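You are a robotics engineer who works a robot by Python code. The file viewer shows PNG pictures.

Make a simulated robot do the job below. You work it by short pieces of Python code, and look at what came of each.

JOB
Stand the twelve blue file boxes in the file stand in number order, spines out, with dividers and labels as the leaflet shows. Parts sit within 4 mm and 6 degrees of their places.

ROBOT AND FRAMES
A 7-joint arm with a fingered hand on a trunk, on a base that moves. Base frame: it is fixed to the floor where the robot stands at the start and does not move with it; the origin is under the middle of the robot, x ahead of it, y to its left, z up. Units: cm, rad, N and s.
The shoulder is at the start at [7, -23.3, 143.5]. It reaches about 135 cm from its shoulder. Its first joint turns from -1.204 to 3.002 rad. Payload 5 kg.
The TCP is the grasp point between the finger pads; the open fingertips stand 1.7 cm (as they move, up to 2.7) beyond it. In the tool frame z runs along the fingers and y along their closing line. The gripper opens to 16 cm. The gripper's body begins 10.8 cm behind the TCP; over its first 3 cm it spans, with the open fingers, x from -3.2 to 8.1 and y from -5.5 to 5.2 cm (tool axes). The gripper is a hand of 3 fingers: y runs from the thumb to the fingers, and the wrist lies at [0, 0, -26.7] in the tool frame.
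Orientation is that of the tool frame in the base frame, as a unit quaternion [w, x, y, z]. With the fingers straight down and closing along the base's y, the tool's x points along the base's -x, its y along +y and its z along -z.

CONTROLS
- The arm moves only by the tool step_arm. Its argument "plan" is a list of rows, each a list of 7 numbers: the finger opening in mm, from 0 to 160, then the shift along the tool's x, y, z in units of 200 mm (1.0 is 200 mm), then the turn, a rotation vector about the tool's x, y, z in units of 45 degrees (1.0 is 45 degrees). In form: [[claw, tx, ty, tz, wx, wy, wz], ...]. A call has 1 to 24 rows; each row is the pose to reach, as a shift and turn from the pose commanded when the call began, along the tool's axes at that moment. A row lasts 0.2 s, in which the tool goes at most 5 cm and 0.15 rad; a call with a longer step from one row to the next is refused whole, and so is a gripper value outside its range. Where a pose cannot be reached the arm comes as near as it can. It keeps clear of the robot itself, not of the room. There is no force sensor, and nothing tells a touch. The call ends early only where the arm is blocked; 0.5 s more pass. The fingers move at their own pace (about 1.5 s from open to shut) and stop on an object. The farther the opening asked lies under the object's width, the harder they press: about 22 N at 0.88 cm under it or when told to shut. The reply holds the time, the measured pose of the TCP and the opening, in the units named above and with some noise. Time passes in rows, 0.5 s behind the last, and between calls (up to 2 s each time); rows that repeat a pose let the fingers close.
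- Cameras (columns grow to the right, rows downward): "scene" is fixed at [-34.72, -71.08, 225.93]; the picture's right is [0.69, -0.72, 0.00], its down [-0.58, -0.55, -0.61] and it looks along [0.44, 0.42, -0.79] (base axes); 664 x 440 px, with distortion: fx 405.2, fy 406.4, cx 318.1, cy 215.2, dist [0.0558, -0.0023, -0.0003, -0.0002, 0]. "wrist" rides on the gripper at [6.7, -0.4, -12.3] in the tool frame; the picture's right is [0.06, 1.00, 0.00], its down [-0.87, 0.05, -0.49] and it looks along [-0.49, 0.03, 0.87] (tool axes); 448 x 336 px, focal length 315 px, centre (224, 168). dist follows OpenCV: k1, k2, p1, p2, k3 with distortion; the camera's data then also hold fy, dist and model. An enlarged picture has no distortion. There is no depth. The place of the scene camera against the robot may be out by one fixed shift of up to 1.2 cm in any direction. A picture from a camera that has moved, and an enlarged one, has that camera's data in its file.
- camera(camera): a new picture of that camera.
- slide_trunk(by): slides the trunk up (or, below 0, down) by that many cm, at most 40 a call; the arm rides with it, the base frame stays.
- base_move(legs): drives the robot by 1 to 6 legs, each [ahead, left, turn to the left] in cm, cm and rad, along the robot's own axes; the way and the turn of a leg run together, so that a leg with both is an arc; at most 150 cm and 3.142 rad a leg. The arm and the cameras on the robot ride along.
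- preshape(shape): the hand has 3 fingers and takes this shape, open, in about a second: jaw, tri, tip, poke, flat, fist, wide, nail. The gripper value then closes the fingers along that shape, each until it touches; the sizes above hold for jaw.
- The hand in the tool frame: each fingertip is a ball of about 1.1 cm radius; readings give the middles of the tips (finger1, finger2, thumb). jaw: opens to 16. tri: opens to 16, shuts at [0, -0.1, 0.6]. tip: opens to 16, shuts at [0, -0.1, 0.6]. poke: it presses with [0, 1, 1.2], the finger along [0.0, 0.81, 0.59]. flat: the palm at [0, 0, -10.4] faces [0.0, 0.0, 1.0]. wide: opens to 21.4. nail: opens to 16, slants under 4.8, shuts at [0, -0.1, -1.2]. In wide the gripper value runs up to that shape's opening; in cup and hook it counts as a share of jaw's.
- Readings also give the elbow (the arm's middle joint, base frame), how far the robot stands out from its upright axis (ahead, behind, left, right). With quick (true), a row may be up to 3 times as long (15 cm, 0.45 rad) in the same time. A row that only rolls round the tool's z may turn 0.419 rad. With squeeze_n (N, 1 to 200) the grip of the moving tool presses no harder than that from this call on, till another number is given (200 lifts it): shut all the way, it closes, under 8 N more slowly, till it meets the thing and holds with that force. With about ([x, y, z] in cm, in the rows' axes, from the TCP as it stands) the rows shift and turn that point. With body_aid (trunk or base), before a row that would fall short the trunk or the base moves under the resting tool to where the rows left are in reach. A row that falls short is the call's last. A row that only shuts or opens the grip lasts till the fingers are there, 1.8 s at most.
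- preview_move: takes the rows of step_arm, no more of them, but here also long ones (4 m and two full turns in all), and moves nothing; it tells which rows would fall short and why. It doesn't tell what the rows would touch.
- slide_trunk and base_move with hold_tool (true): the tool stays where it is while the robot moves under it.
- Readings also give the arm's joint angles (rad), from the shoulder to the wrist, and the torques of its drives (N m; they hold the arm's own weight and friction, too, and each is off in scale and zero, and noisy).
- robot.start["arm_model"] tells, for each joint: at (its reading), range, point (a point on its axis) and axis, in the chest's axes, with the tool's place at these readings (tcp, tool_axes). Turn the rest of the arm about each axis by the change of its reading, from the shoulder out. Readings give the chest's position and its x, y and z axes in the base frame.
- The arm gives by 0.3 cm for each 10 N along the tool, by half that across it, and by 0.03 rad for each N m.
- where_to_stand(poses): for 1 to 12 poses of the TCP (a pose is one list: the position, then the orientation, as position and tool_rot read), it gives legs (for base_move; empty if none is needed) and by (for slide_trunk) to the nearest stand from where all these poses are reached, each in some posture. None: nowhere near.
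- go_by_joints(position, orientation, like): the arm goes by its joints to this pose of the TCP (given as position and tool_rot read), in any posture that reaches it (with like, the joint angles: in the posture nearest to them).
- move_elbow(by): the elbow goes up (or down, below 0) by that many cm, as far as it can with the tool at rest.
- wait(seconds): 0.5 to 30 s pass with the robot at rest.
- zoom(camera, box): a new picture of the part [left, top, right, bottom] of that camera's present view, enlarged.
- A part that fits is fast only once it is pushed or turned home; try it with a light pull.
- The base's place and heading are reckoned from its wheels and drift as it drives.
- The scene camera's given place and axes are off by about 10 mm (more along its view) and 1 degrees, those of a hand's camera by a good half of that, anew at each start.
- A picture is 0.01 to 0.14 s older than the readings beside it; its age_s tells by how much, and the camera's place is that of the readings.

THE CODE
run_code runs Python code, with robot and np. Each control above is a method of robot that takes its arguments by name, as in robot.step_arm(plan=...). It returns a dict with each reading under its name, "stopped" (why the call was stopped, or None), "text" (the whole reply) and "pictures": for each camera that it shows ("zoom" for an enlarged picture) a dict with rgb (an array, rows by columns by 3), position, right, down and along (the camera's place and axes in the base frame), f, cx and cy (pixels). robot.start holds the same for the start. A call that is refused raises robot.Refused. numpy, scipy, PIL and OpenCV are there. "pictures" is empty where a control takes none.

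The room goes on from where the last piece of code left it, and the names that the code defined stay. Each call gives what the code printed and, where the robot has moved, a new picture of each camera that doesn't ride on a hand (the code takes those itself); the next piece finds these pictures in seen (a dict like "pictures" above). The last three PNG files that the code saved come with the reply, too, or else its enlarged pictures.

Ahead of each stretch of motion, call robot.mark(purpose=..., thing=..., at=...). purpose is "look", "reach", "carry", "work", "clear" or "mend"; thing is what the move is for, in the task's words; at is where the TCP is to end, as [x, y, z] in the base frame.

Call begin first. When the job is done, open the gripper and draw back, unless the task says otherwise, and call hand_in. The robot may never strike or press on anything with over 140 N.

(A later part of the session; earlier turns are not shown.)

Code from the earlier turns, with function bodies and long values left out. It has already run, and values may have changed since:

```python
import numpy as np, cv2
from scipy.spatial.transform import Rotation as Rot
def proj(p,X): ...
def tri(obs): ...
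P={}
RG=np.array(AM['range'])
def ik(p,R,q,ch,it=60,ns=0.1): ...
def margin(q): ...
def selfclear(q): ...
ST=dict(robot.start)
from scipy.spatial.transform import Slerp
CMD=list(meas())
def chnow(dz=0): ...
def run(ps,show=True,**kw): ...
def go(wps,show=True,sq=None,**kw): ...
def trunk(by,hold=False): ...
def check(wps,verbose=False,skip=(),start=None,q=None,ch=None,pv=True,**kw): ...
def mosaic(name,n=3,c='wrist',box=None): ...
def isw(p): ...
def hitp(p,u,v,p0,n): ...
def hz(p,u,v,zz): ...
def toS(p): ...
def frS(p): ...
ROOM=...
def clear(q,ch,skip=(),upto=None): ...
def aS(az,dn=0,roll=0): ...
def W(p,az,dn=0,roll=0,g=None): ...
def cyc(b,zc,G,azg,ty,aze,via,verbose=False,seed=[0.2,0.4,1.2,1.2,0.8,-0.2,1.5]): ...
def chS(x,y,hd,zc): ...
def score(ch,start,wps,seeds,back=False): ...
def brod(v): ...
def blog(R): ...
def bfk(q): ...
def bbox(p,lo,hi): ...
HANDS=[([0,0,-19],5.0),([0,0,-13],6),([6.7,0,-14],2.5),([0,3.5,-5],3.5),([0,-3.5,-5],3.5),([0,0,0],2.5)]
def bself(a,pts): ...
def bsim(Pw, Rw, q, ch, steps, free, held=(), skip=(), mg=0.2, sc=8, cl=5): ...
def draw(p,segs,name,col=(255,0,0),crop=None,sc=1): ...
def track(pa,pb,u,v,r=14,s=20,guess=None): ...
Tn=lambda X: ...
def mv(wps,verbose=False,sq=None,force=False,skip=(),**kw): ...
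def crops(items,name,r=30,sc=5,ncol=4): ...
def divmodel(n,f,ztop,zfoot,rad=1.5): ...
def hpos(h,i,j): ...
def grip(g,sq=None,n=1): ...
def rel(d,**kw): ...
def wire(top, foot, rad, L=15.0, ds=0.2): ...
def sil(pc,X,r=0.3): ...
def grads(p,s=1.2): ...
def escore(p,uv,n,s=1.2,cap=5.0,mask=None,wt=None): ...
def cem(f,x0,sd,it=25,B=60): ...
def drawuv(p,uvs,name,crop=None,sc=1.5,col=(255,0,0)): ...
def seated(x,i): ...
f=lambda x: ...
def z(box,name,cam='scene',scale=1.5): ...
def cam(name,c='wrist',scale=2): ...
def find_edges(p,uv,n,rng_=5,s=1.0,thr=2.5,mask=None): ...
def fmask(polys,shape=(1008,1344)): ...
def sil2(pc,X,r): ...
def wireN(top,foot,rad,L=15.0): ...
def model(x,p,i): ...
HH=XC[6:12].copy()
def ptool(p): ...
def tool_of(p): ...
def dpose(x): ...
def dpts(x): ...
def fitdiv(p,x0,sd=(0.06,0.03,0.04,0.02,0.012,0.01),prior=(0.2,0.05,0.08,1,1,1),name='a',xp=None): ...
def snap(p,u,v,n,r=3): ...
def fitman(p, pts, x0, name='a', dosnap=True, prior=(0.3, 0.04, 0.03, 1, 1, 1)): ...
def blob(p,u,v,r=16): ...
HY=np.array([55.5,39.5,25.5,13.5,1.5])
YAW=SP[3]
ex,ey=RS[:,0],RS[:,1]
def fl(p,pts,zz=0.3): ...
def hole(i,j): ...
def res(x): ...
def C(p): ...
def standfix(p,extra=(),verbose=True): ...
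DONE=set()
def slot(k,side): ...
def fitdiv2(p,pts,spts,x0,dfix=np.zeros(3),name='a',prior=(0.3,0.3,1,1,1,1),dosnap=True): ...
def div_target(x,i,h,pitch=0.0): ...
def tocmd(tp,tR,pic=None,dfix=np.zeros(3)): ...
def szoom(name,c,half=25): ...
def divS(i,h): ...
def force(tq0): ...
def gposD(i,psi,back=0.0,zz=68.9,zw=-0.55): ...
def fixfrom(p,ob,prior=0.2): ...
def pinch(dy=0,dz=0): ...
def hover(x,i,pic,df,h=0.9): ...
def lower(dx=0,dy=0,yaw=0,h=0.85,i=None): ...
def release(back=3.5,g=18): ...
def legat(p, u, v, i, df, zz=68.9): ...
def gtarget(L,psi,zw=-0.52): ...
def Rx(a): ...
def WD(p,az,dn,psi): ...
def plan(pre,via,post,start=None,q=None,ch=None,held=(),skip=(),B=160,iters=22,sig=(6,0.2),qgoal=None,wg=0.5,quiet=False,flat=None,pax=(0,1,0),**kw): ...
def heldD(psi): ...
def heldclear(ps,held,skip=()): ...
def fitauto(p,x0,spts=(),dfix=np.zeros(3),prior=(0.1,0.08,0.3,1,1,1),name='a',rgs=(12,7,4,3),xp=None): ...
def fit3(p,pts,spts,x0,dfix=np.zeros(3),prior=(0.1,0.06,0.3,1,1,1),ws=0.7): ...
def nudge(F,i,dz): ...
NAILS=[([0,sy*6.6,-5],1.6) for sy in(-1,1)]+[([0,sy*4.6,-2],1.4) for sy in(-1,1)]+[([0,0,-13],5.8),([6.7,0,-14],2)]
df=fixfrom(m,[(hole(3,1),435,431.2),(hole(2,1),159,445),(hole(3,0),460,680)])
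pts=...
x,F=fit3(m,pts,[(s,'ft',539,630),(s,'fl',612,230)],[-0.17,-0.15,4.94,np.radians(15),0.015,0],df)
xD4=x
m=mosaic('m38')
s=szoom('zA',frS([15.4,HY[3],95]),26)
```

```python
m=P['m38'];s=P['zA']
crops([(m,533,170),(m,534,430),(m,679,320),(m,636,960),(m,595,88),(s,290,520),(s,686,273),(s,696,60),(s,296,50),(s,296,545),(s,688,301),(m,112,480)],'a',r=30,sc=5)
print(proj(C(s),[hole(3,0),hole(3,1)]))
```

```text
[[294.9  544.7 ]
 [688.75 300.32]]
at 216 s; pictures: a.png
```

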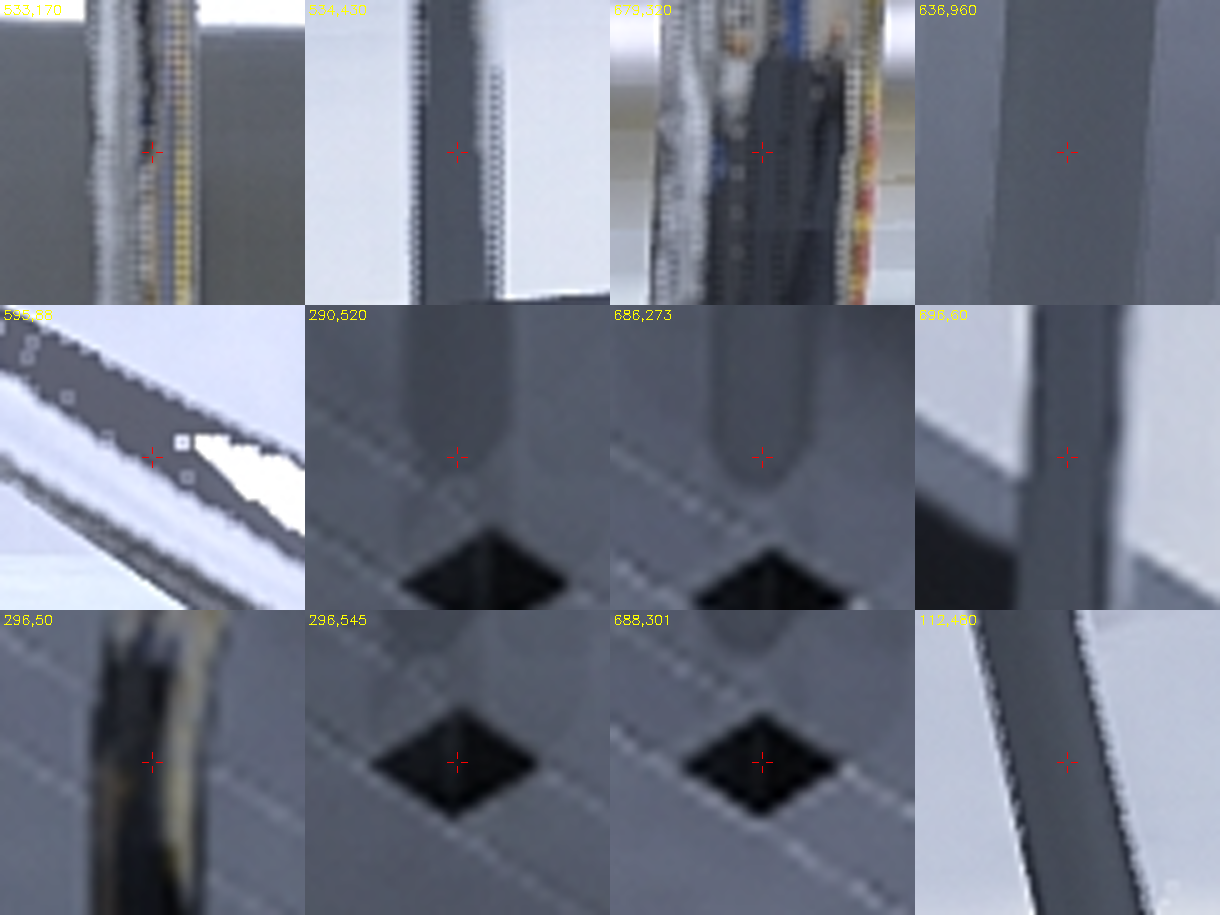

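```python
pts=[('fL',520.6,170),('fR',542.6,170),('fL',524.6,430),('fR',543.6,430),('nL',657.4,320),('nR',702,320),('nL',622,960),('nR',651.6,960),('tU',595,73.5),('tD',595,115)]
x,F=fit3(m,pts,[(s,'ft',686.5,278),(s,'fl',698.5,60),(s,'nt',289,523),(s,'nl',295.4,60)],xD4,df)
x2,F2=fit3(m,pts,[],xD4,df)
```

```text
y -0.26 z -0.37 top 4.97 yaw/sag/lean [14.48  1.51 -0.43] res [-0.1  0.1  0.5  0.4 -0.2  0.3  0.  -0.1  0.6 -0.7 -0.6  1.  -1.7 -0.  -0.8 -0.9]
  feet in S [ 7.63 13.45 92.98] [22.63 13.33 92.82] leg dir [ 0.61 -0.18 57.3 ]
y -0.26 z -0.23 top 4.87 yaw/sag/lean [14.56  0.66 -0.45] res [-0.   0.2 -0.1 -0.1 -0.4  0.4 -0.4  0.5  0.3 -0.3]
  feet in S [ 7.94 13.36 92.89] [22.94 13.26 92.94] leg dir [-0.2   0.06 57.3 ]
at 216 s; pictures: none, as the robot has not moved
```

```python
lower(0.2,0.06,0.4,0.9,3)
m=cam('w1')
```

```text
t 218.1 pos [ 88.62  35.43 102.54] err [-0.14  0.44  0.35] [-0.06 -0.01  0.4 ] open 0.02 elbow [16.8, 46.81, 81.32] q [ 0.58  0.05  0.63  1.62  0.53 -0.33  1.05]
F [-3.76  0.02 -2.41]
at 218 s; pictures: scene, zC.png, w1.png
```

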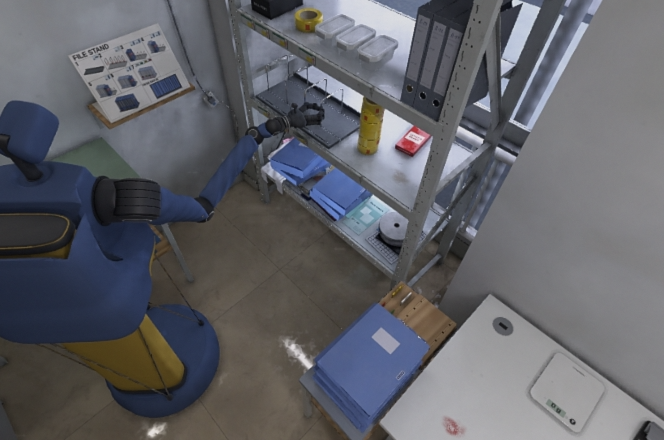

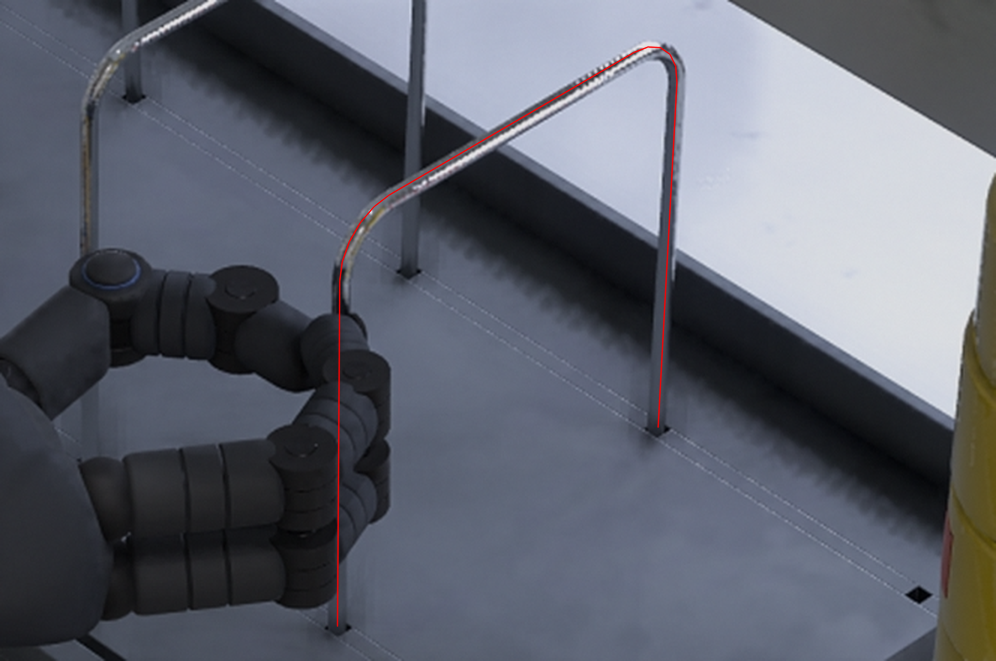

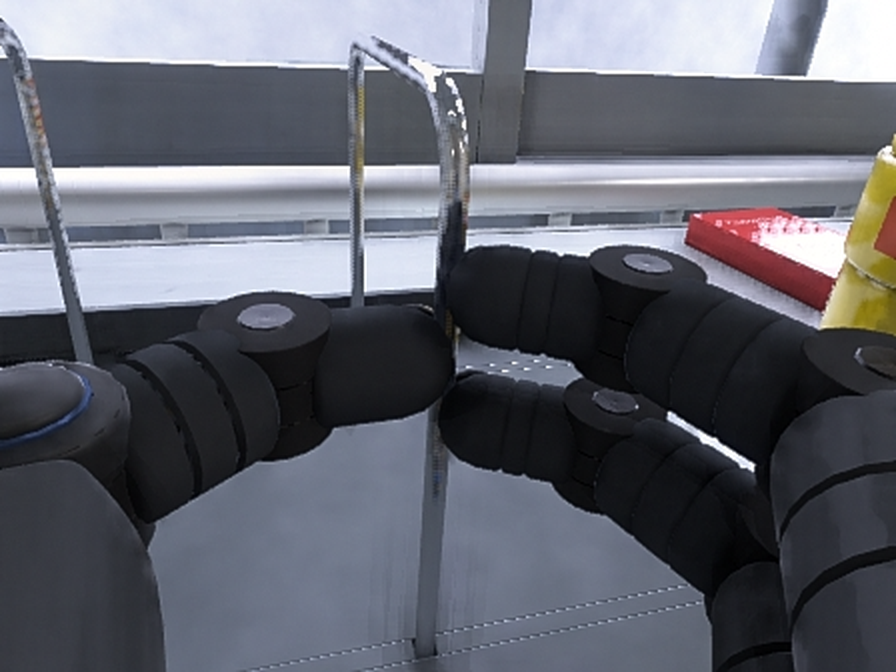

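```python
DONE.add(3);ROOM['d4']=([7.4,13,92],[23.4,14,108])
sC=P['zC'];m=P['m38'];pT,RT=tool_of(P['w1']);pT=pT+df
def inT(ps_):
    q=dict(C(ps_));q['position']=RT.T@(q['position']-pT)
    for k in('right','down','along'):q[k]=RT.T@q[k]
    return q
sT=inT(sC);mT=ptool(m)
for n,a,b in [('thumb mid',(399,474),(243,287)),('thumb knuckle',(15,585),(110,268)),('f1 mid',(971,394),(357,368)),('f1 knuckle',(1335,541),(305,445))]:
    print(n,tri([(mT,*a),(sT,*b)]))
print(toS(hpos(HH,4,0)),toS(hpos(HH,4,1)),HH,np.degrees(HH[3]-YAW))
s=szoom('zA',frS([-38,-76,72]),32)
```

```text
thumb mid (array([ 1.19, -3.59, -2.13]), [0.06, 0.06])
thumb knuckle (array([ 1.77, -5.91, -5.63]), [0.11, 0.11])
f1 mid (array([ 2.58,  3.24, -1.88]), [0.07, 0.07])
f1 knuckle (array([ 2.62,  5.7 , -5.07]), [0.09, 0.09])
[-35.77 -75.64  59.64] [-35.8  -90.62  59.64] [ 56.95 -51.27  59.64  -0.09   5.    14.98] -0.1132209053860628
at 218 s; pictures: zA.png
```

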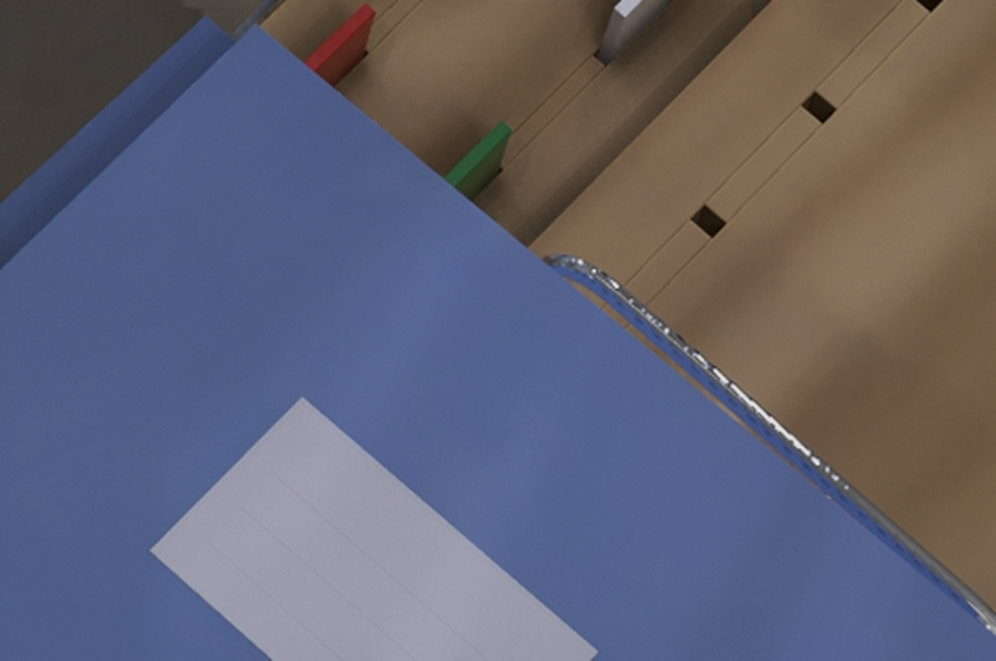

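```python
psi=-35
for dz in (0,-6,-10,-15):
    print('dz',dz)
    for p,R in [gposD(4,psi),WD([8.1,1.3,102.4],0,0,psi),WD([-4,-0.5,111],0,12,psi)]:
        q,e=ik(p,R,[0.3,0.6,1.4,0.8,1.2,0.3,1.6] if p[2]<80 else ST['joint angles'],chnow(dz));print('  ',q.round(2),'e %.3f m %.2f self %.1f'%(e,margin(q),selfclear(q)))
print(RG)
```

```text
dz 0
   [0.54 0.88 2.41 0.54 0.65 1.2  1.15] e 0.000 m 0.15 self 21.1
   [ 0.64  0.12  0.64  1.49  0.82 -0.15  1.  ] e 0.000 m 0.53 self 8.5
   [ 0.72 -0.    0.66  1.88  1.02 -0.37  0.45] e 0.000 m 0.40 self 6.9
dz -6
   [0.59 0.85 2.14 0.66 0.95 1.01 1.34] e 0.000 m 0.43 self 20.8
   [ 0.7   0.14  0.63  1.54  0.84 -0.19  0.92] e 0.000 m 0.54 self 9.1
   [ 0.83 -0.01  0.67  1.89  1.03 -0.37  0.32] e 0.000 m 0.39 self 7.9
dz -10
   [0.61 0.82 1.99 0.76 1.04 0.89 1.34] e 0.000 m 0.43 self 20.4
   [ 0.74  0.14  0.62  1.56  0.86 -0.22  0.86] e 0.000 m 0.54 self 9.6
   [ 0.91 -0.01  0.68  1.9   1.04 -0.36  0.24] e 0.000 m 0.39 self 8.6
dz -15
   [0.65 0.78 1.89 0.89 1.04 0.8  1.26] e 0.000 m 0.43 self 19.9
   [ 0.8   0.15  0.61  1.58  0.88 -0.25  0.78] e 0.000 m 0.55 self 10.2
   [ 1.   -0.02  0.69  1.9   1.04 -0.34  0.15] e 0.000 m 0.38 self 9.4
[[-1.15  2.97]
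 [-0.4   2.57]
 [-2.57  2.57]
 [ 0.03  2.51]
 [-1.47  1.47]
 [-2.01  2.01]
 [-3.    3.  ]]
at 218 s; pictures: none, as the robot has not moved
```

```python
psi=-35;DZ=-14
pg,Rg=gposD(4,psi,back=16)
print(toS(pg))
pre=[(CMD[0]+[0,0,0.15]-CMD[1][:,2]*3.5,CMD[1],16),(CMD[0]+[0,0,0.8]-CMD[1][:,2]*10,CMD[1],16)]
via=[W([-16,-5,104],-40,0,0,14),W([-24,-35,97],-90,0,0,14)]
post=[(pg+[0,0,-DZ+4],Rg,12)]
wp,qe,c=plan(pre,via,post,held=NAILS,cl=6)
ps,qe,ok=check(wp,True)
print(heldclear(ps[3:],NAILS+HANDS))
ps2,qe2,ok=check([gposD(4,psi,back=5),gposD(4,psi)],True,start=(pg+[0,0,4],Rg),q=qe,ch=chnow(DZ))
```

```text
[-26.97 -62.94  68.9 ]
cost 3.6 margin 0.34 self 3.6 clr 4.1 err 0.0 qend [0.95 0.7  1.86 0.96 0.9  1.06 1.12]
  via [  1. -29. 113.] az -6 dn -41 y_z 0.60
  via [-16. -47. 100.] az -68 dn -63 y_z 0.11
0 [ 88.  35. 102.] [ 0.57  0.05  0.63  1.61  0.52 -0.32  1.06] e 0.00 self 6.4 elb [16. 47. 81.] clr 7 mid 14
3 [ 80.  35. 103.] [ 0.47 -0.02  0.6   1.8   0.55 -0.33  0.98] e 0.00 self 4.3 elb [10. 47. 78.] clr 14 mid 14
6 [ 79.  25. 106.] [ 0.33  0.11  0.65  1.83  0.45 -0.25  0.98] e 0.00 self 6.5 elb [10. 36. 75.] clr 13 mid 14
9 [ 78.  13. 109.] [ 0.17  0.27  0.74  1.79  0.33 -0.1   1.01] e 0.00 self 10.1 elb [ 9. 24. 75.] clr 11 mid 14
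12 [ 78.   2. 111.] [0.02 0.42 0.85 1.68 0.25 0.11 1.04] e 0.00 self 13.4 elb [ 9. 12. 77.] clr 9 mid 14
15 [ 75.  -8. 111.] [-0.05  0.47  0.95  1.55  0.29  0.4   1.01] e 0.00 self 14.4 elb [ 8.  8. 78.] clr 8 mid 14
18 [ 67. -16. 106.] [0.04 0.39 1.05 1.41 0.45 0.73 1.01] e 0.00 self 12.9 elb [ 9. 13. 76.] clr 10 mid 14
21 [ 60. -22. 101.] [0.21 0.37 1.23 1.24 0.57 1.02 1.1 ] e 0.00 self 12.6 elb [14. 19. 77.] clr 12 mid 14
24 [ 56. -27.  97.] [0.42 0.37 1.4  1.18 0.66 1.05 1.12] e 0.00 self 12.7 elb [21. 25. 81.] clr 11 mid 14
27 [ 52. -31.  93.] [0.63 0.43 1.56 1.12 0.75 1.03 1.13] e 0.00 self 14.4 elb [29. 29. 87.] clr 9 mid 13
30 [ 49. -35.  89.] [0.83 0.57 1.73 1.04 0.84 1.04 1.13] e 0.00 self 17.2 elb [36. 27. 96.] clr 5 mid 13
33 [ 47. -38.  87.] [0.95 0.7  1.86 0.96 0.9  1.06 1.12] e 0.00 self 19.2 elb [ 39.  22. 102.] clr 4 mid 12
33 [ 47. -38.  87.] [0.95 0.7  1.86 0.96 0.9  1.06 1.12] e 0.00 self 19.2 elb [ 39.  22. 102.] clr 4 mid 12
rows 34 min self 4.3 margin 0.38 err 0.000 clr 4 mid 12 qend [0.95 0.7  1.86 0.96 0.9  1.06 1.12]
every row is in reach
[(4.9, 'd4', 0), (5.9, 'mid', 16), (6.1, 'tape', 8), (7.8, 'postR', 20)]
0 [ 46. -38.  73.] [0.94 0.7  1.87 0.96 0.9  1.06 1.12] e 0.00 self 19.3 elb [39. 22. 88.] clr 5 mid 12
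3 [ 41. -45.  70.] [0.81 0.75 1.94 0.95 0.86 0.96 1.12] e 0.00 self 19.6 elb [37. 17. 85.] clr 7 stool 14
6 [ 37. -50.  69.] [0.72 0.78 1.99 0.93 0.83 0.9  1.11] e 0.00 self 19.9 elb [35. 14. 84.] clr 4 stool 14
6 [ 37. -50.  69.] [0.72 0.78 1.99 0.93 0.83 0.9  1.11] e 0.00 self 19.9 elb [35. 14. 84.] clr 4 stool 14
rows 7 min self 19.3 margin 0.57 err 0.000 clr 4 stool 14 qend [0.72 0.78 1.99 0.93 0.83 0.9  1.11]
at 218 s; pictures: scene
```

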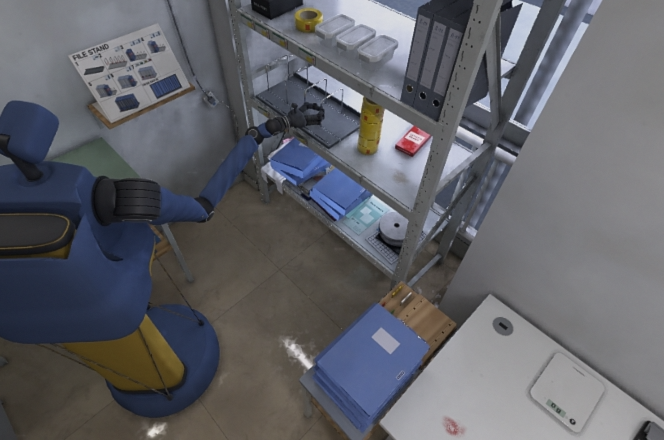

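```python
pre=[(CMD[0]+[0,0,0.15]-CMD[1][:,2]*3.5,CMD[1],16),(CMD[0]+[0,0,1.5]-CMD[1][:,2]*8.5-ey*1.0,CMD[1],16)]
via=[W([-8,-8,108],-30,0,0,14),W([-20,-38,100],-75,0,0,14)]
post=[W([-33,-59,88],-110,0,0,12)]
wp,qe,c=plan(pre,via,post,held=NAILS,cl=6,flat=0.5,sig=(4,0.12))
ps,qe,ok=check(wp,True)
print(heldclear(ps[3:],NAILS+HANDS))
ps2,qe2,ok=check([gposD(4,psi,back=5),gposD(4,psi)],True,start=W([-33,-59,74],-110),q=qe,ch=chnow(DZ))
```

```text
cost 2.5 margin 0.23 self 4.2 clr 5.9 err 0.0 qend [0.5  0.39 1.39 1.4  1.24 0.33 1.17]
  via [ -1. -35. 108.] az -63 dn -1 y_z 0.00
  via [-13. -45. 100.] az -82 dn -2 y_z 0.00
0 [ 88.  35. 102.] [ 0.57  0.05  0.63  1.61  0.52 -0.32  1.06] e 0.00 self 6.4 elb [16. 47. 81.] clr 7 mid 14
3 [ 81.  33. 104.] [ 0.52 -0.02  0.63  1.79  0.61 -0.35  0.97] e 0.00 self 4.7 elb [12. 48. 79.] clr 13 mid 14
6 [ 79.  22. 105.] [ 0.53  0.03  0.7   1.8   0.71 -0.31  0.92] e 0.00 self 5.9 elb [14. 46. 80.] clr 14 mid 14
9 [ 78.  10. 106.] [ 0.56  0.12  0.78  1.76  0.79 -0.25  0.88] e 0.00 self 7.8 elb [18. 43. 81.] clr 13 mid 14
12 [ 76.  -2. 107.] [ 0.6   0.22  0.87  1.68  0.86 -0.17  0.87] e 0.00 self 10.1 elb [23. 39. 83.] clr 12 mid 14
15 [ 74. -12. 107.] [ 0.62  0.32  0.95  1.57  0.93 -0.07  0.89] e 0.00 self 12.1 elb [26. 35. 85.] clr 11 mid 14
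18 [ 66. -19. 102.] [0.58 0.33 1.04 1.54 1.02 0.07 0.94] e 0.00 self 12.2 elb [25. 34. 84.] clr 10 mid 14
21 [ 57. -24.  97.] [0.54 0.33 1.16 1.51 1.11 0.19 1.01] e 0.00 self 12.1 elb [24. 32. 83.] clr 11 mid 13
24 [ 47. -30.  92.] [0.51 0.35 1.29 1.46 1.19 0.28 1.1 ] e 0.00 self 12.5 elb [24. 30. 83.] clr 13 mid 12
27 [ 41. -33.  88.] [0.5  0.39 1.39 1.4  1.24 0.33 1.17] e 0.00 self 13.1 elb [24. 27. 83.] clr 14 mid 12
27 [ 41. -33.  88.] [0.5  0.39 1.39 1.4  1.24 0.33 1.17] e 0.00 self 13.1 elb [24. 27. 83.] clr 14 mid 12
rows 28 min self 4.7 margin 0.23 err 0.000 clr 7 mid 14 qend [0.5  0.39 1.39 1.4  1.24 0.33 1.17]
every row is in reach
[(4.7, 'd4', 0), (5.7, 'tape', 10), (7.4, 'postR', 15), (7.5, 'mid', 16)]
0 [ 41. -34.  74.] [0.5  0.41 1.41 1.37 1.24 0.34 1.19] e 0.00 self 13.5 elb [24. 26. 69.] clr 14 mid 12
3 [ 40. -44.  70.] [0.54 0.66 1.59 0.95 1.31 0.54 1.41] e 0.00 self 18.1 elb [30. 16. 77.] clr 8 stool 14
6 [ 37. -50.  69.] [0.5  0.81 1.74 0.74 1.32 0.62 1.51] e 0.00 self 20.3 elb [31.  8. 81.] clr 4 stool 14
6 [ 37. -50.  69.] [0.5  0.81 1.74 0.74 1.32 0.62 1.51] e 0.00 self 20.3 elb [31.  8. 81.] clr 4 stool 14
rows 7 min self 13.5 margin 0.13 err 0.000 clr 4 stool 14 qend [0.5  0.81 1.74 0.74 1.32 0.62 1.51]
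at 218 s; pictures: scene
```

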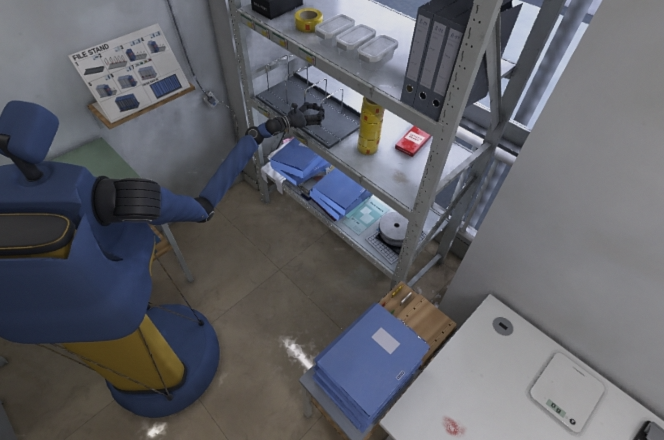

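```python
wp=pre+[W([-4,-12,106],-40,0,0,14),W([-14,-42,100],-78,0,0,14)]+post
ps,qe,ok=check(wp,False)
hc=heldclear(ps[3:],NAILS+HANDS);print(hc)
if ok and hc[0][0]>3.5:
    release(3.5,16)
    robot.mark(purpose='reach',thing='divider',at=list(map(float,gposD(4,psi)[0])))
    go(wp)
    m=mosaic('m39');p=szoom('zC',frS([15,HY[3],100]),32);draw(p,[divS(3,15.6)],'zC')
```

```text
rows 26 min self 4.6 margin 0.23 err 0.000 clr 7 mid 14 qend [0.5  0.39 1.39 1.4  1.24 0.33 1.17]
every row is in reach
[(5.2, 'd4', 0), (7.9, 'mid', 0), (9.1, 'stack', 22), (9.5, 'tape', 4)]
t 225.8 pos [ 41.17 -32.8   88.31] err [-0.04  0.36  0.31] [-0.25 -0.35  0.05] open 1.35 elbow [24.21, 29.32, 82.96] q [0.54 0.36 1.42 1.46 1.18 0.36 1.13]
at 226 s; pictures: scene, m39.png, zC.png
```

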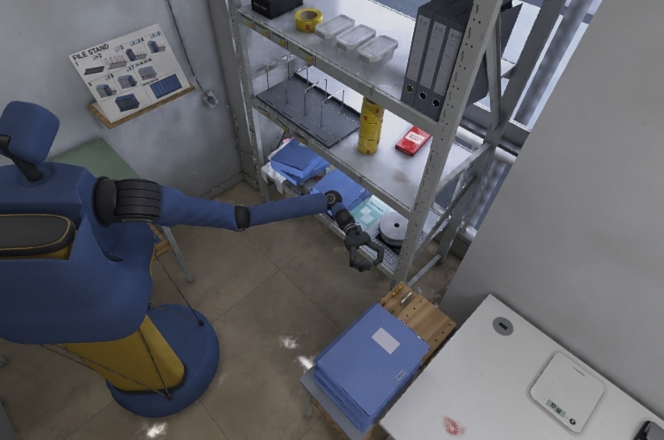

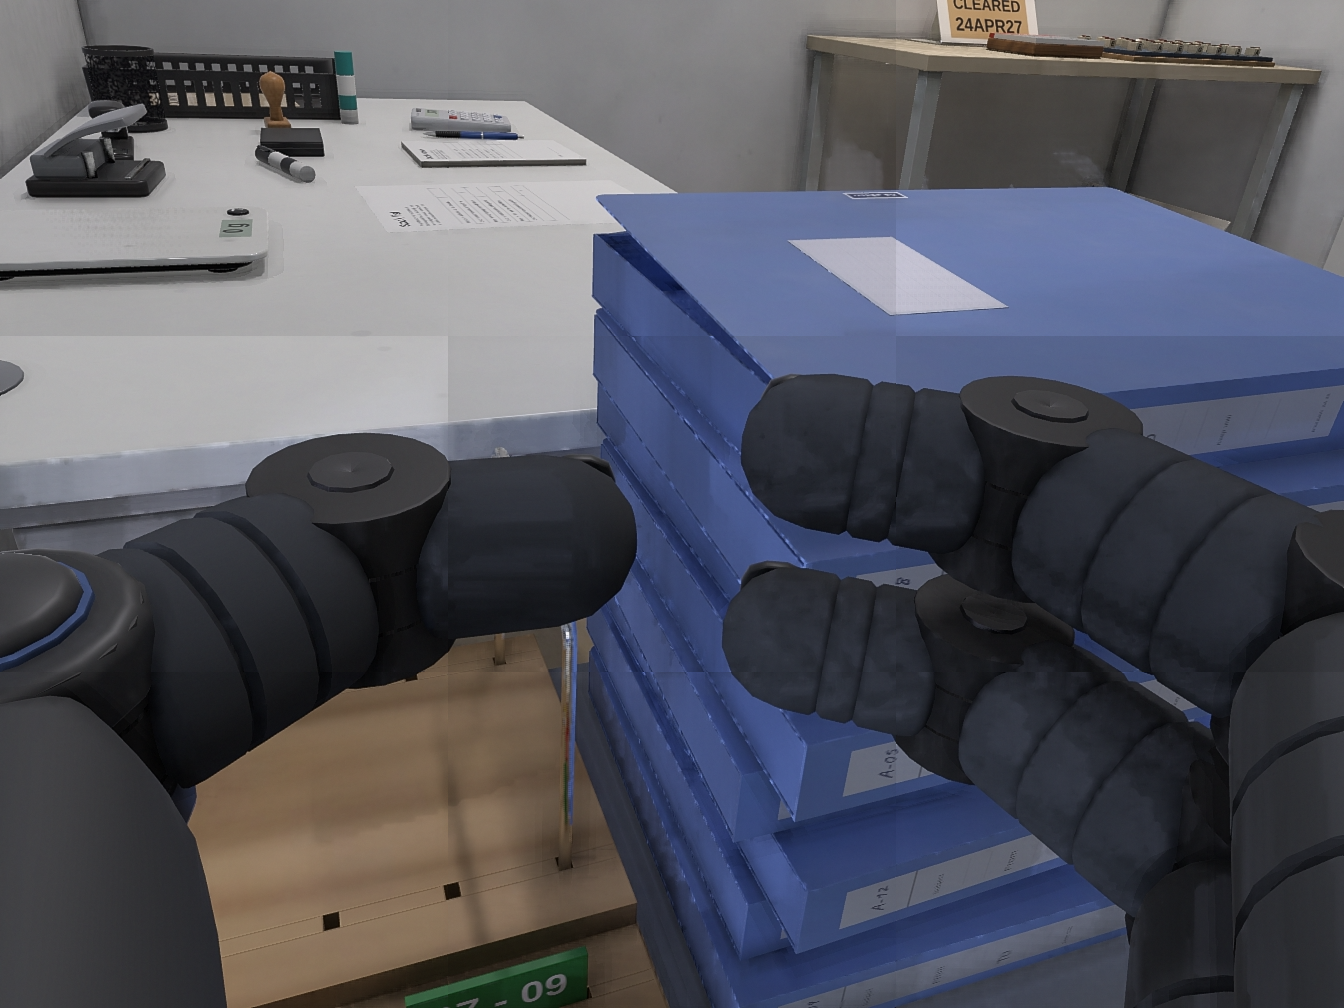

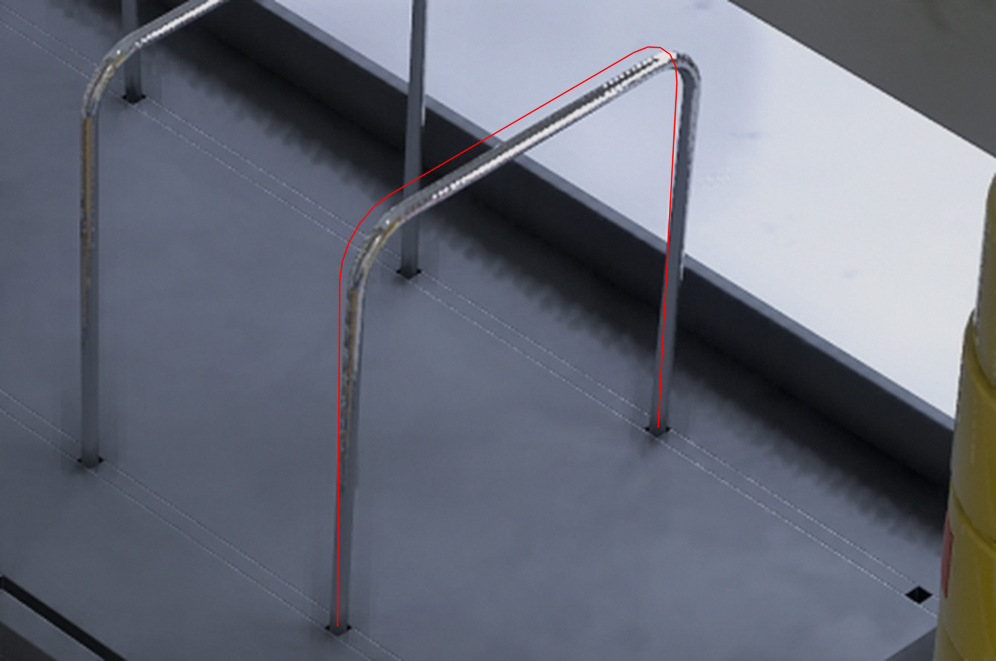

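```python
a=z([255,170,345,237.5],'n1','wrist',2);b=z([245,225,395,337],'n2','wrist',2);c=z([368,110,448,170],'n3','wrist',2)
```

```text
Traceback (most recent call last):
  File "code119", line 1, in <module>
    a=z([255,170,345,237.5],'n1','wrist',2);b=z([245,225,395,337],'n2','wrist',2);c=z([368,110,448,170],'n3','wrist',2)
                                              ~^^^^^^^^^^^^^^^^^^^^^^^^^^^^^^^^^^
  File "code45", line 3, in z
    r=robot.zoom(camera=cam,box=[float(b) for b in box]); p=scaled(r['pictures']['zoom'],scale);p.update(cam=cam,tcp=meas())
Refused: 337.0 is not a number from 0 to 336
at 226 s; pictures: n1.png
```

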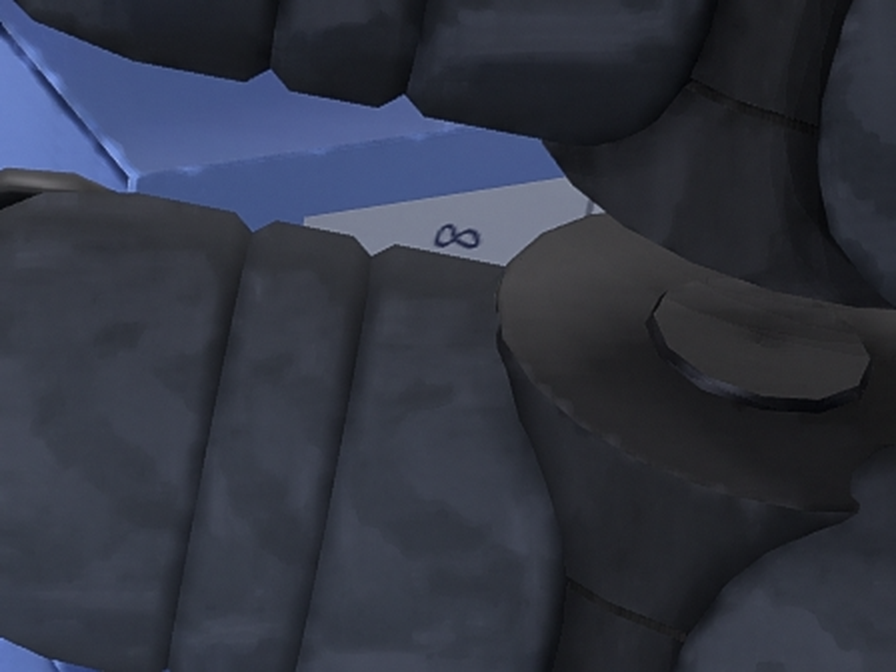

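```python
b=z([240,224,389,336],'n2','wrist',2.5);c=z([368,110,448,170],'n3','wrist',2);d=z([240,280,315,336],'n4','wrist',2)
```

```text
at 226 s; pictures: n2.png, n3.png, n4.png
```

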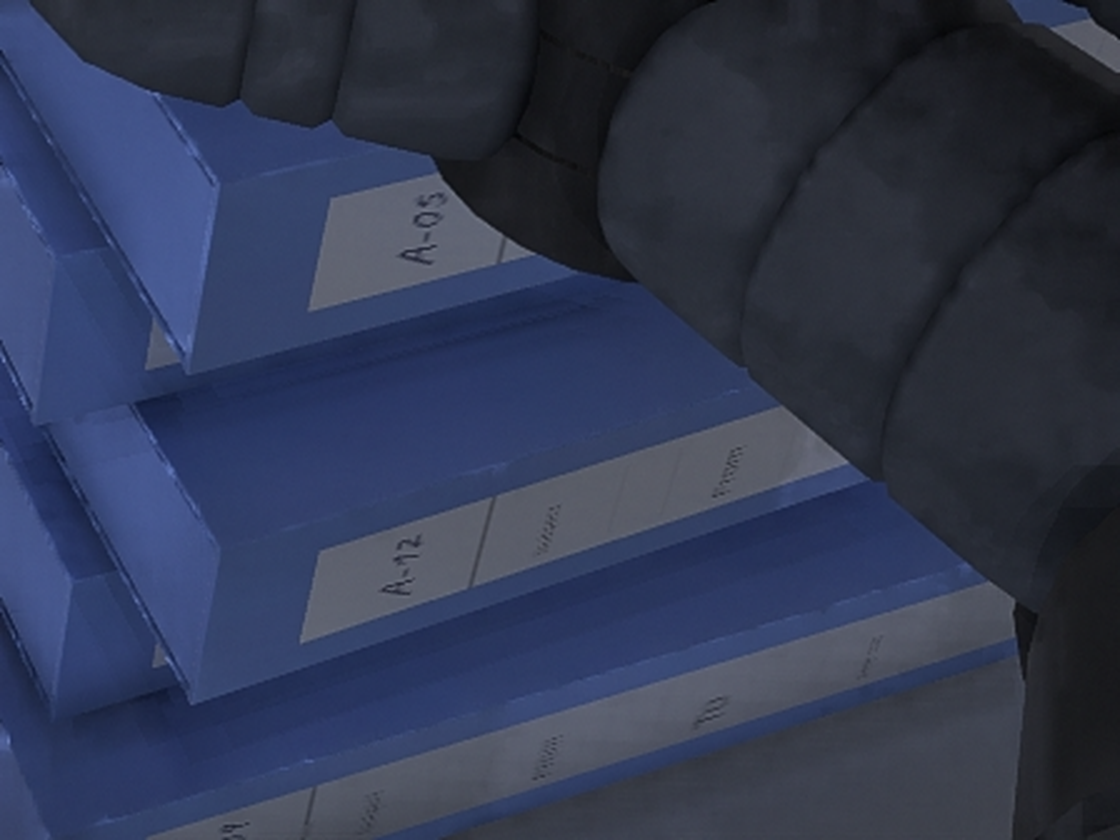

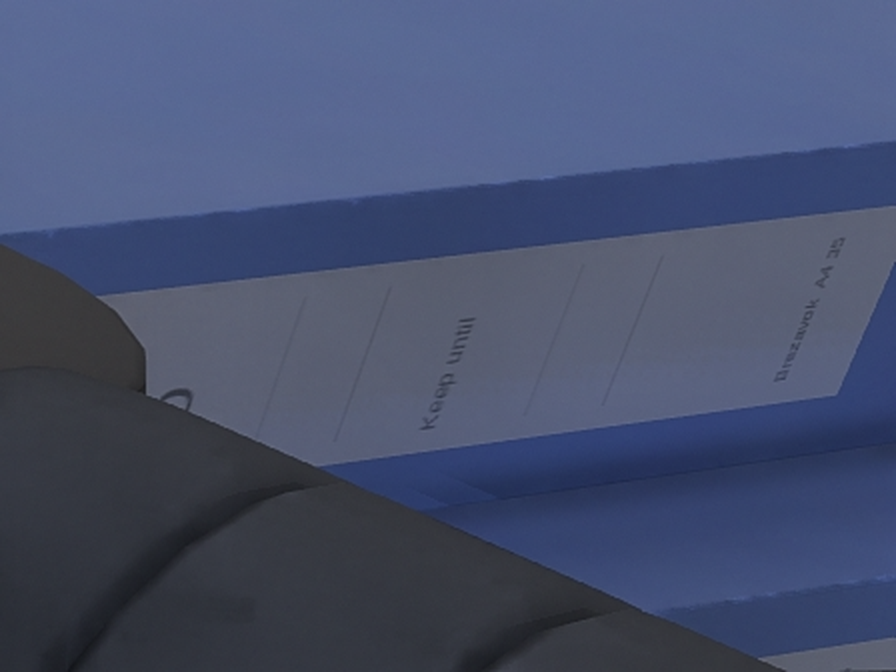

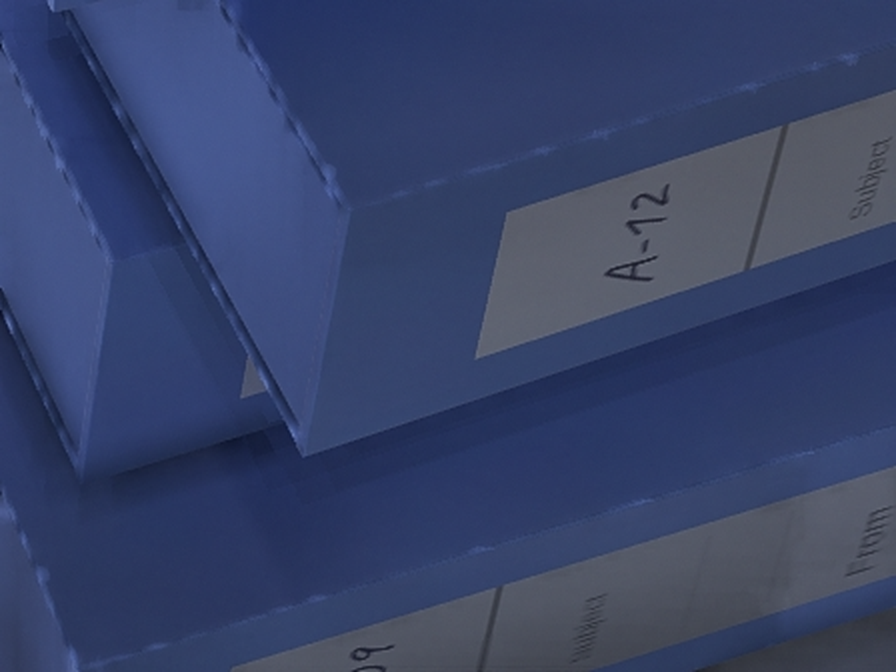

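```python
trunk(DZ)
m=mosaic('m40')
```

```text
t 228.0 pos [41.24, -32.76, 74.38] open 1.35 elbow [24.26, 29.38, 68.98] q [0.54 0.36 1.42 1.46 1.18 0.36 1.13] stop None
at 228 s; pictures: scene, m40.png
```

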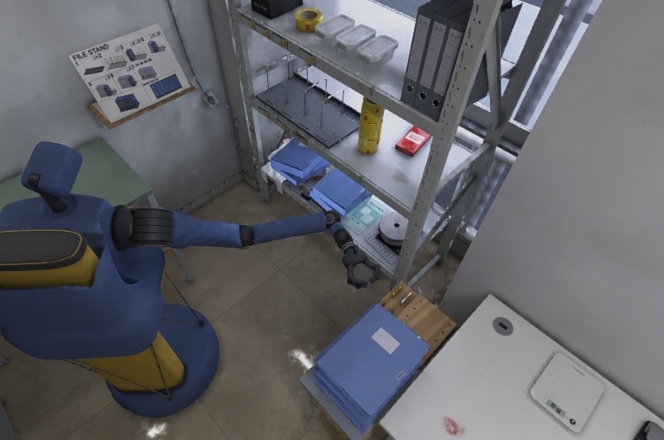

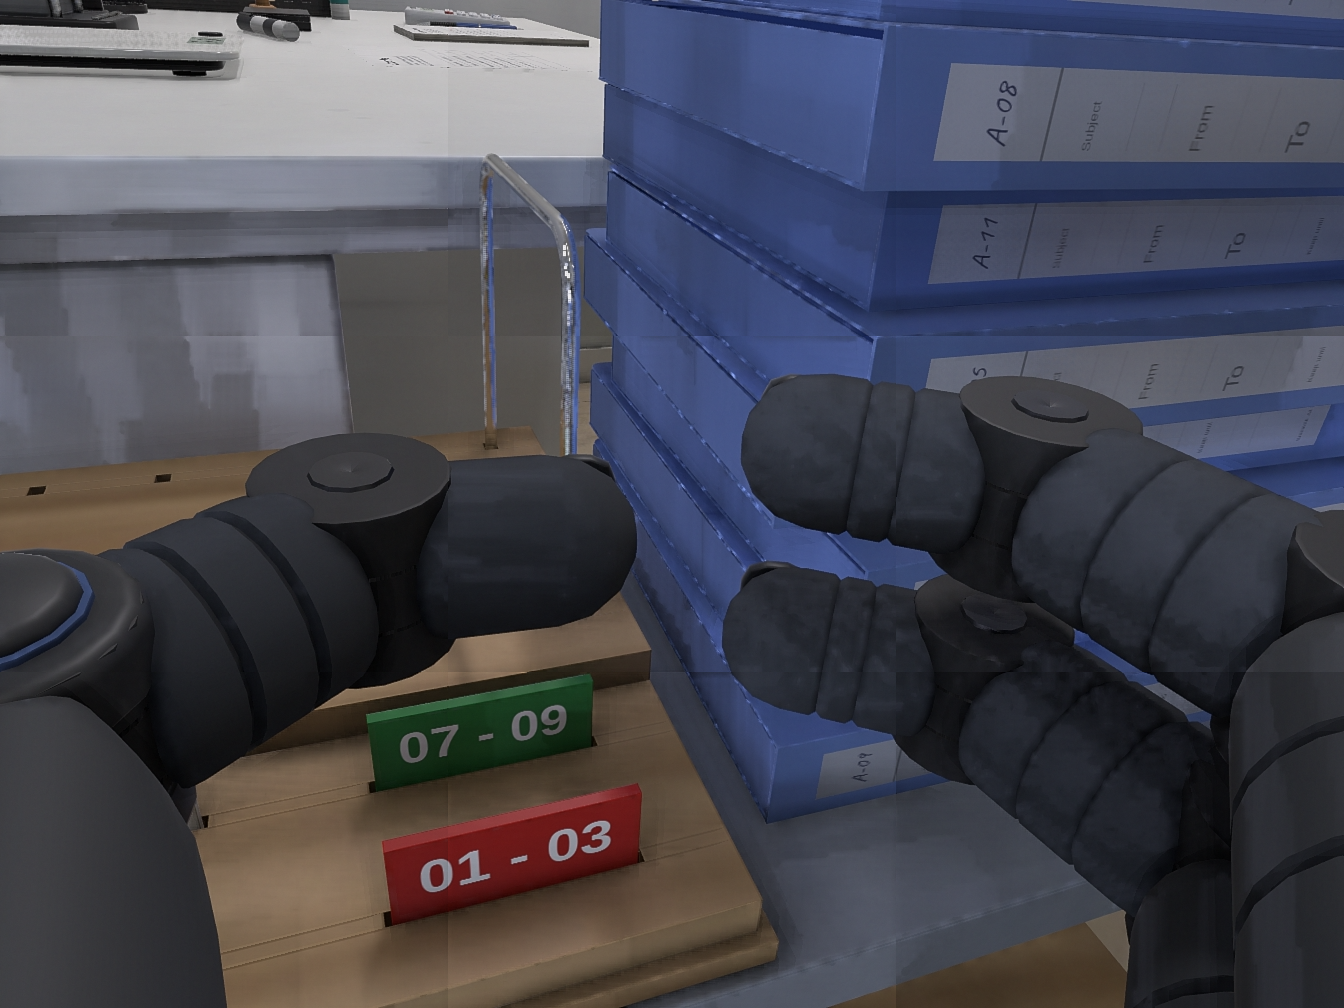

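```python
a=C(P['m39']);b=C(P['m40'])
for n,pa,pb in [('L7t',(805,562),(884,27)),('L5t',(806,740),(876,337)),('L1t',(741,988),(778,745)),('holeF4',(498,661),(489,445)),('green R top',(587,948),(592,675)),('L7 far bot',(594,375),(600,80))]:
    X,e=tri([(a,*pa),(b,*pb)]);print(n,toS(X),e)
obs=[(hpos(HH,4,0),564,863),(hpos(HH,3,0),452,890),(hpos(HH,2,0),331,921),(hpos(HH,4,1),498,661)]
dfa=fixfrom(P['m39'],obs)
dfb=fixfrom(P['m40'],[(hpos(HH,4,1),489,445),(hpos(HH,1,1),162,479),(hpos(HH,0,1),36,490)])
for n,(u,v),zz in [('L5b',(796,820),70),('L4t',(742,775),70),('L4b',(733,840),66.5),('L3t',(808,885),66.5),('L3b',(797,951),63),('L2t',(748,903),63),('L2b',(740,958),59.5)]:print(n,toS(hz(a,u,v,zz)+dfa))
for n,(u,v),zz in [('L7 far b',(600,80),77),('L6 far b',(604,158),73.5),('L5 far t',(608,172),73.5),('L4 far t',(587,232),70),('L4 far b',(586,300),66.5),('L2 far t',(592,368),63),('L7b',(865,190),77),('L6b',(868,308),73.5),('L1b',(768,822),56)]:print(n,toS(hz(b,u,v,zz)+dfb))
```

```text
L7t [-40.44 -67.    80.41] [0.11, 0.11]
L5t [-41.48 -66.83  73.4 ] [0.07, 0.07]
L1t [-41.49 -68.35  58.02] [0.07, 0.07]
holeF4 [-35.55 -89.77  60.  ] [0.07, 0.07]
green R top [-35.13 -69.8   61.44] [0.08, 0.08]
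L7 far bot [-41.01 -90.33  76.83] [0.09, 0.09]
fix [ 0.01 -0.06  0.23] [-0.5 -0.2 -0.1  0.7  0.  -0.   0.8 -1.1]
fix [-0.12  0.1   0.19] [ 0.7  1.5  0.  -1.3 -0.5 -0.2]
L5b [-41.52 -66.57  70.23]
L4t [-40.58 -69.03  70.23]
L4b [-40.64 -69.09  66.73]
L3t [-42.45 -66.4   66.73]
L3b [-42.41 -66.18  63.23]
L2t [-41.5  -68.69  63.23]
L2b [-41.55 -68.68  59.73]
L7 far b [-40.79 -89.55  77.19]
L6 far b [-41.62 -91.27  73.69]
L5 far t [-40.82 -88.03  73.69]
L4 far t [-41.02 -91.67  70.19]
L4 far b [-41.16 -92.02  66.69]
L2 far t [-41.45 -91.54  63.19]
L7b [-41.05 -67.84  77.19]
L6b [-42.63 -69.17  73.69]
L1b [-40.77 -66.87  56.19]
at 228 s; pictures: none, as the robot has not moved
```

```python
psi=-38
ROOM['stack']=([-76,-94,0],[-40.4,-66.2,84.5])
pg,Rg=gposD(4,psi,back=3.2);dfm=(dfa+dfb)/2
tp,tR=tocmd(pg,Rg,P['m40'],dfm)
wp=[(tp-Rg[:,2]*4+[0,0,1],Slerp([0,1],Rot.from_matrix([CMD[1],tR]))(0.8).as_matrix(),12),(tp,tR,12)]
ps,qe,ok=check(wp,True,v=2.5,w=0.08,blend=3);print(heldclear(ps,NAILS))
if ok:
    run(ps);m=mosaic('m41')
```

```text
0 [ 41. -34.  74.] [0.54 0.39 1.44 1.39 1.19 0.38 1.15] e 0.00 self 13.3 elb [25. 28. 70.] clr 15 mid 12
3 [ 41. -40.  71.] [0.59 0.57 1.55 1.1  1.24 0.53 1.3 ] e 0.00 self 16.6 elb [30. 21. 75.] clr 10 mid 12
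6 [ 40. -46.  69.] [0.63 0.83 1.78 0.7  1.32 0.8  1.51] e 0.00 self 20.6 elb [34. 10. 84.] clr 6 stool 14
8 [ 39. -48.  68.] [0.63 0.89 1.89 0.6  1.32 0.89 1.56] e 0.00 self 21.5 elb [33.  7. 86.] clr 4 stool 14
rows 9 min self 13.3 margin 0.14 err 0.000 clr 4 stool 14 qend [0.63 0.89 1.89 0.6  1.32 0.89 1.56]
every row is in reach
[(2.5, 'stack', 8), (3.6, 'stool', 8), (4.3, 'divs', 8), (16.2, 'postR', 5)]
t 230.5 pos [ 38.83 -47.52  68.57] err [0.04 0.37 0.19] [ 0.16 -0.43  0.12] open 1.35 elbow [34.44, 10.65, 84.2] q [0.67 0.82 1.86 0.79 1.21 0.85 1.41]
at 231 s; pictures: scene, m41.png
```

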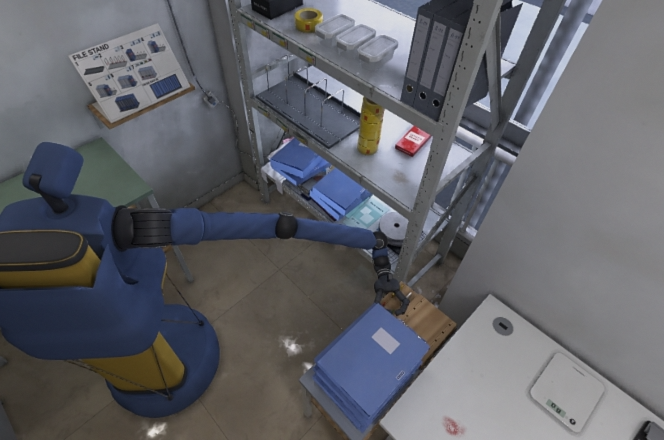

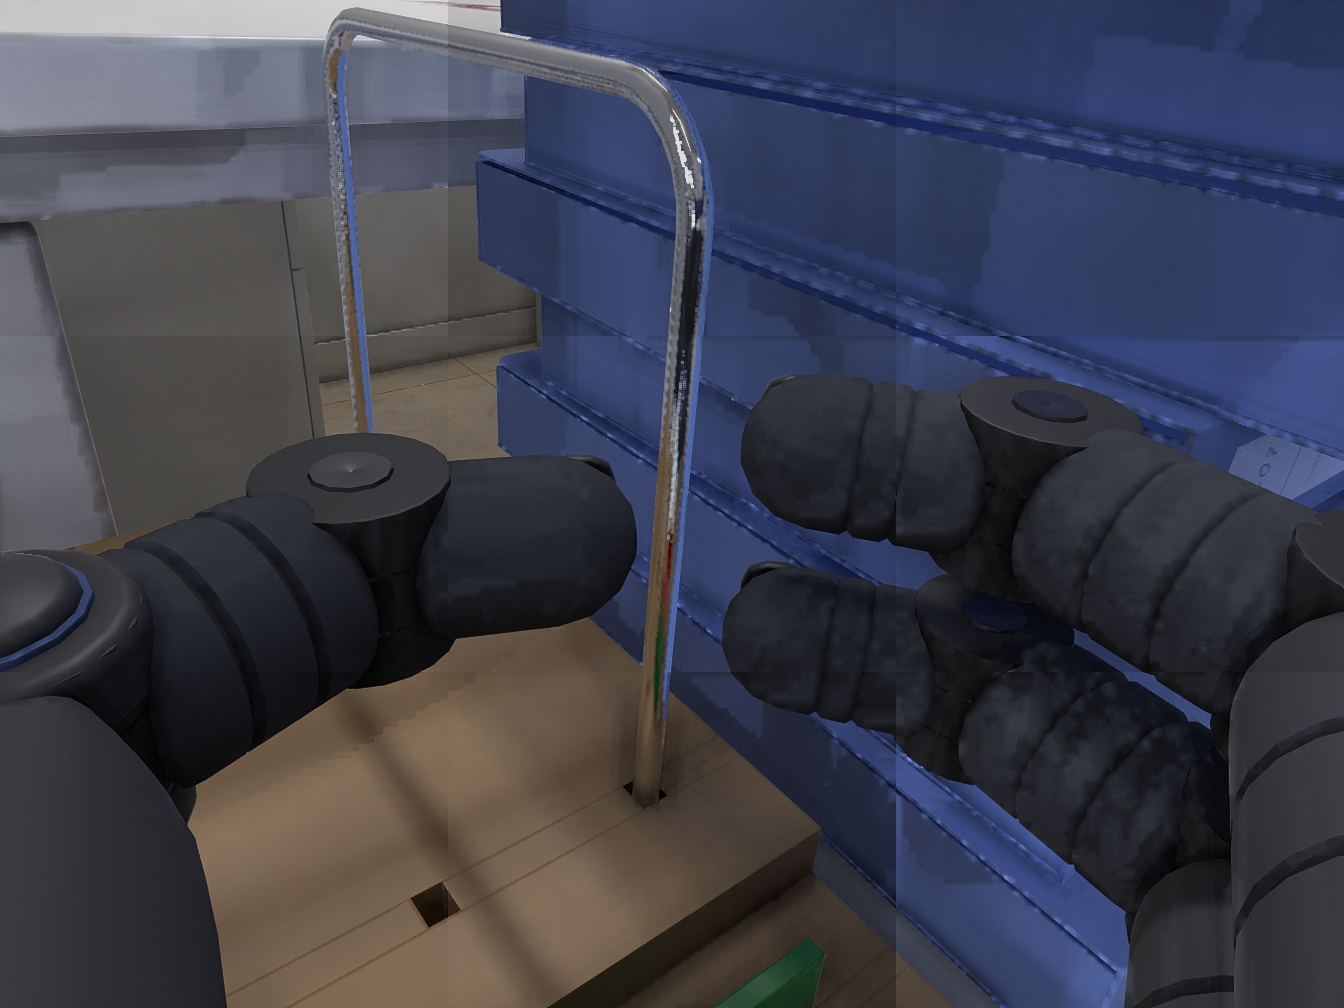

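```python
m=P['m41']
df=fixfrom(m,[(hpos(HH,4,0),645,791),(hpos(HH,3,0),435.5,904)])
L=legat(C(m),675,440,4,df);L2=legat(C(P['m40']),571,400,4,dfb);print(toS(L),toS(L2))
tp,tR=tocmd(*gtarget(L,psi,-0.5),m,df)
print(toS(tp),toS(CMD[0]))
go([(tp,tR,12)],v=1.0,w=0.05)
m=mosaic('m42')
```

```text
fix [-0.11  0.13 -0.05] [-0.  -0.1  0.1  0.1]
[-35.59 -75.64  68.9 ] [-35.89 -75.64  68.9 ]
[-35.88 -76.38  68.62] [-34.14 -73.88  68.38]
t 232.0 pos [ 36.87 -49.89  68.63] err [0.03 0.34 0.01] [ 0.   -0.17 -0.04] open 1.35 elbow [33.3, 9.31, 83.32] q [0.63 0.83 1.88 0.79 1.18 0.83 1.39]
at 232 s; pictures: scene, m42.png
```

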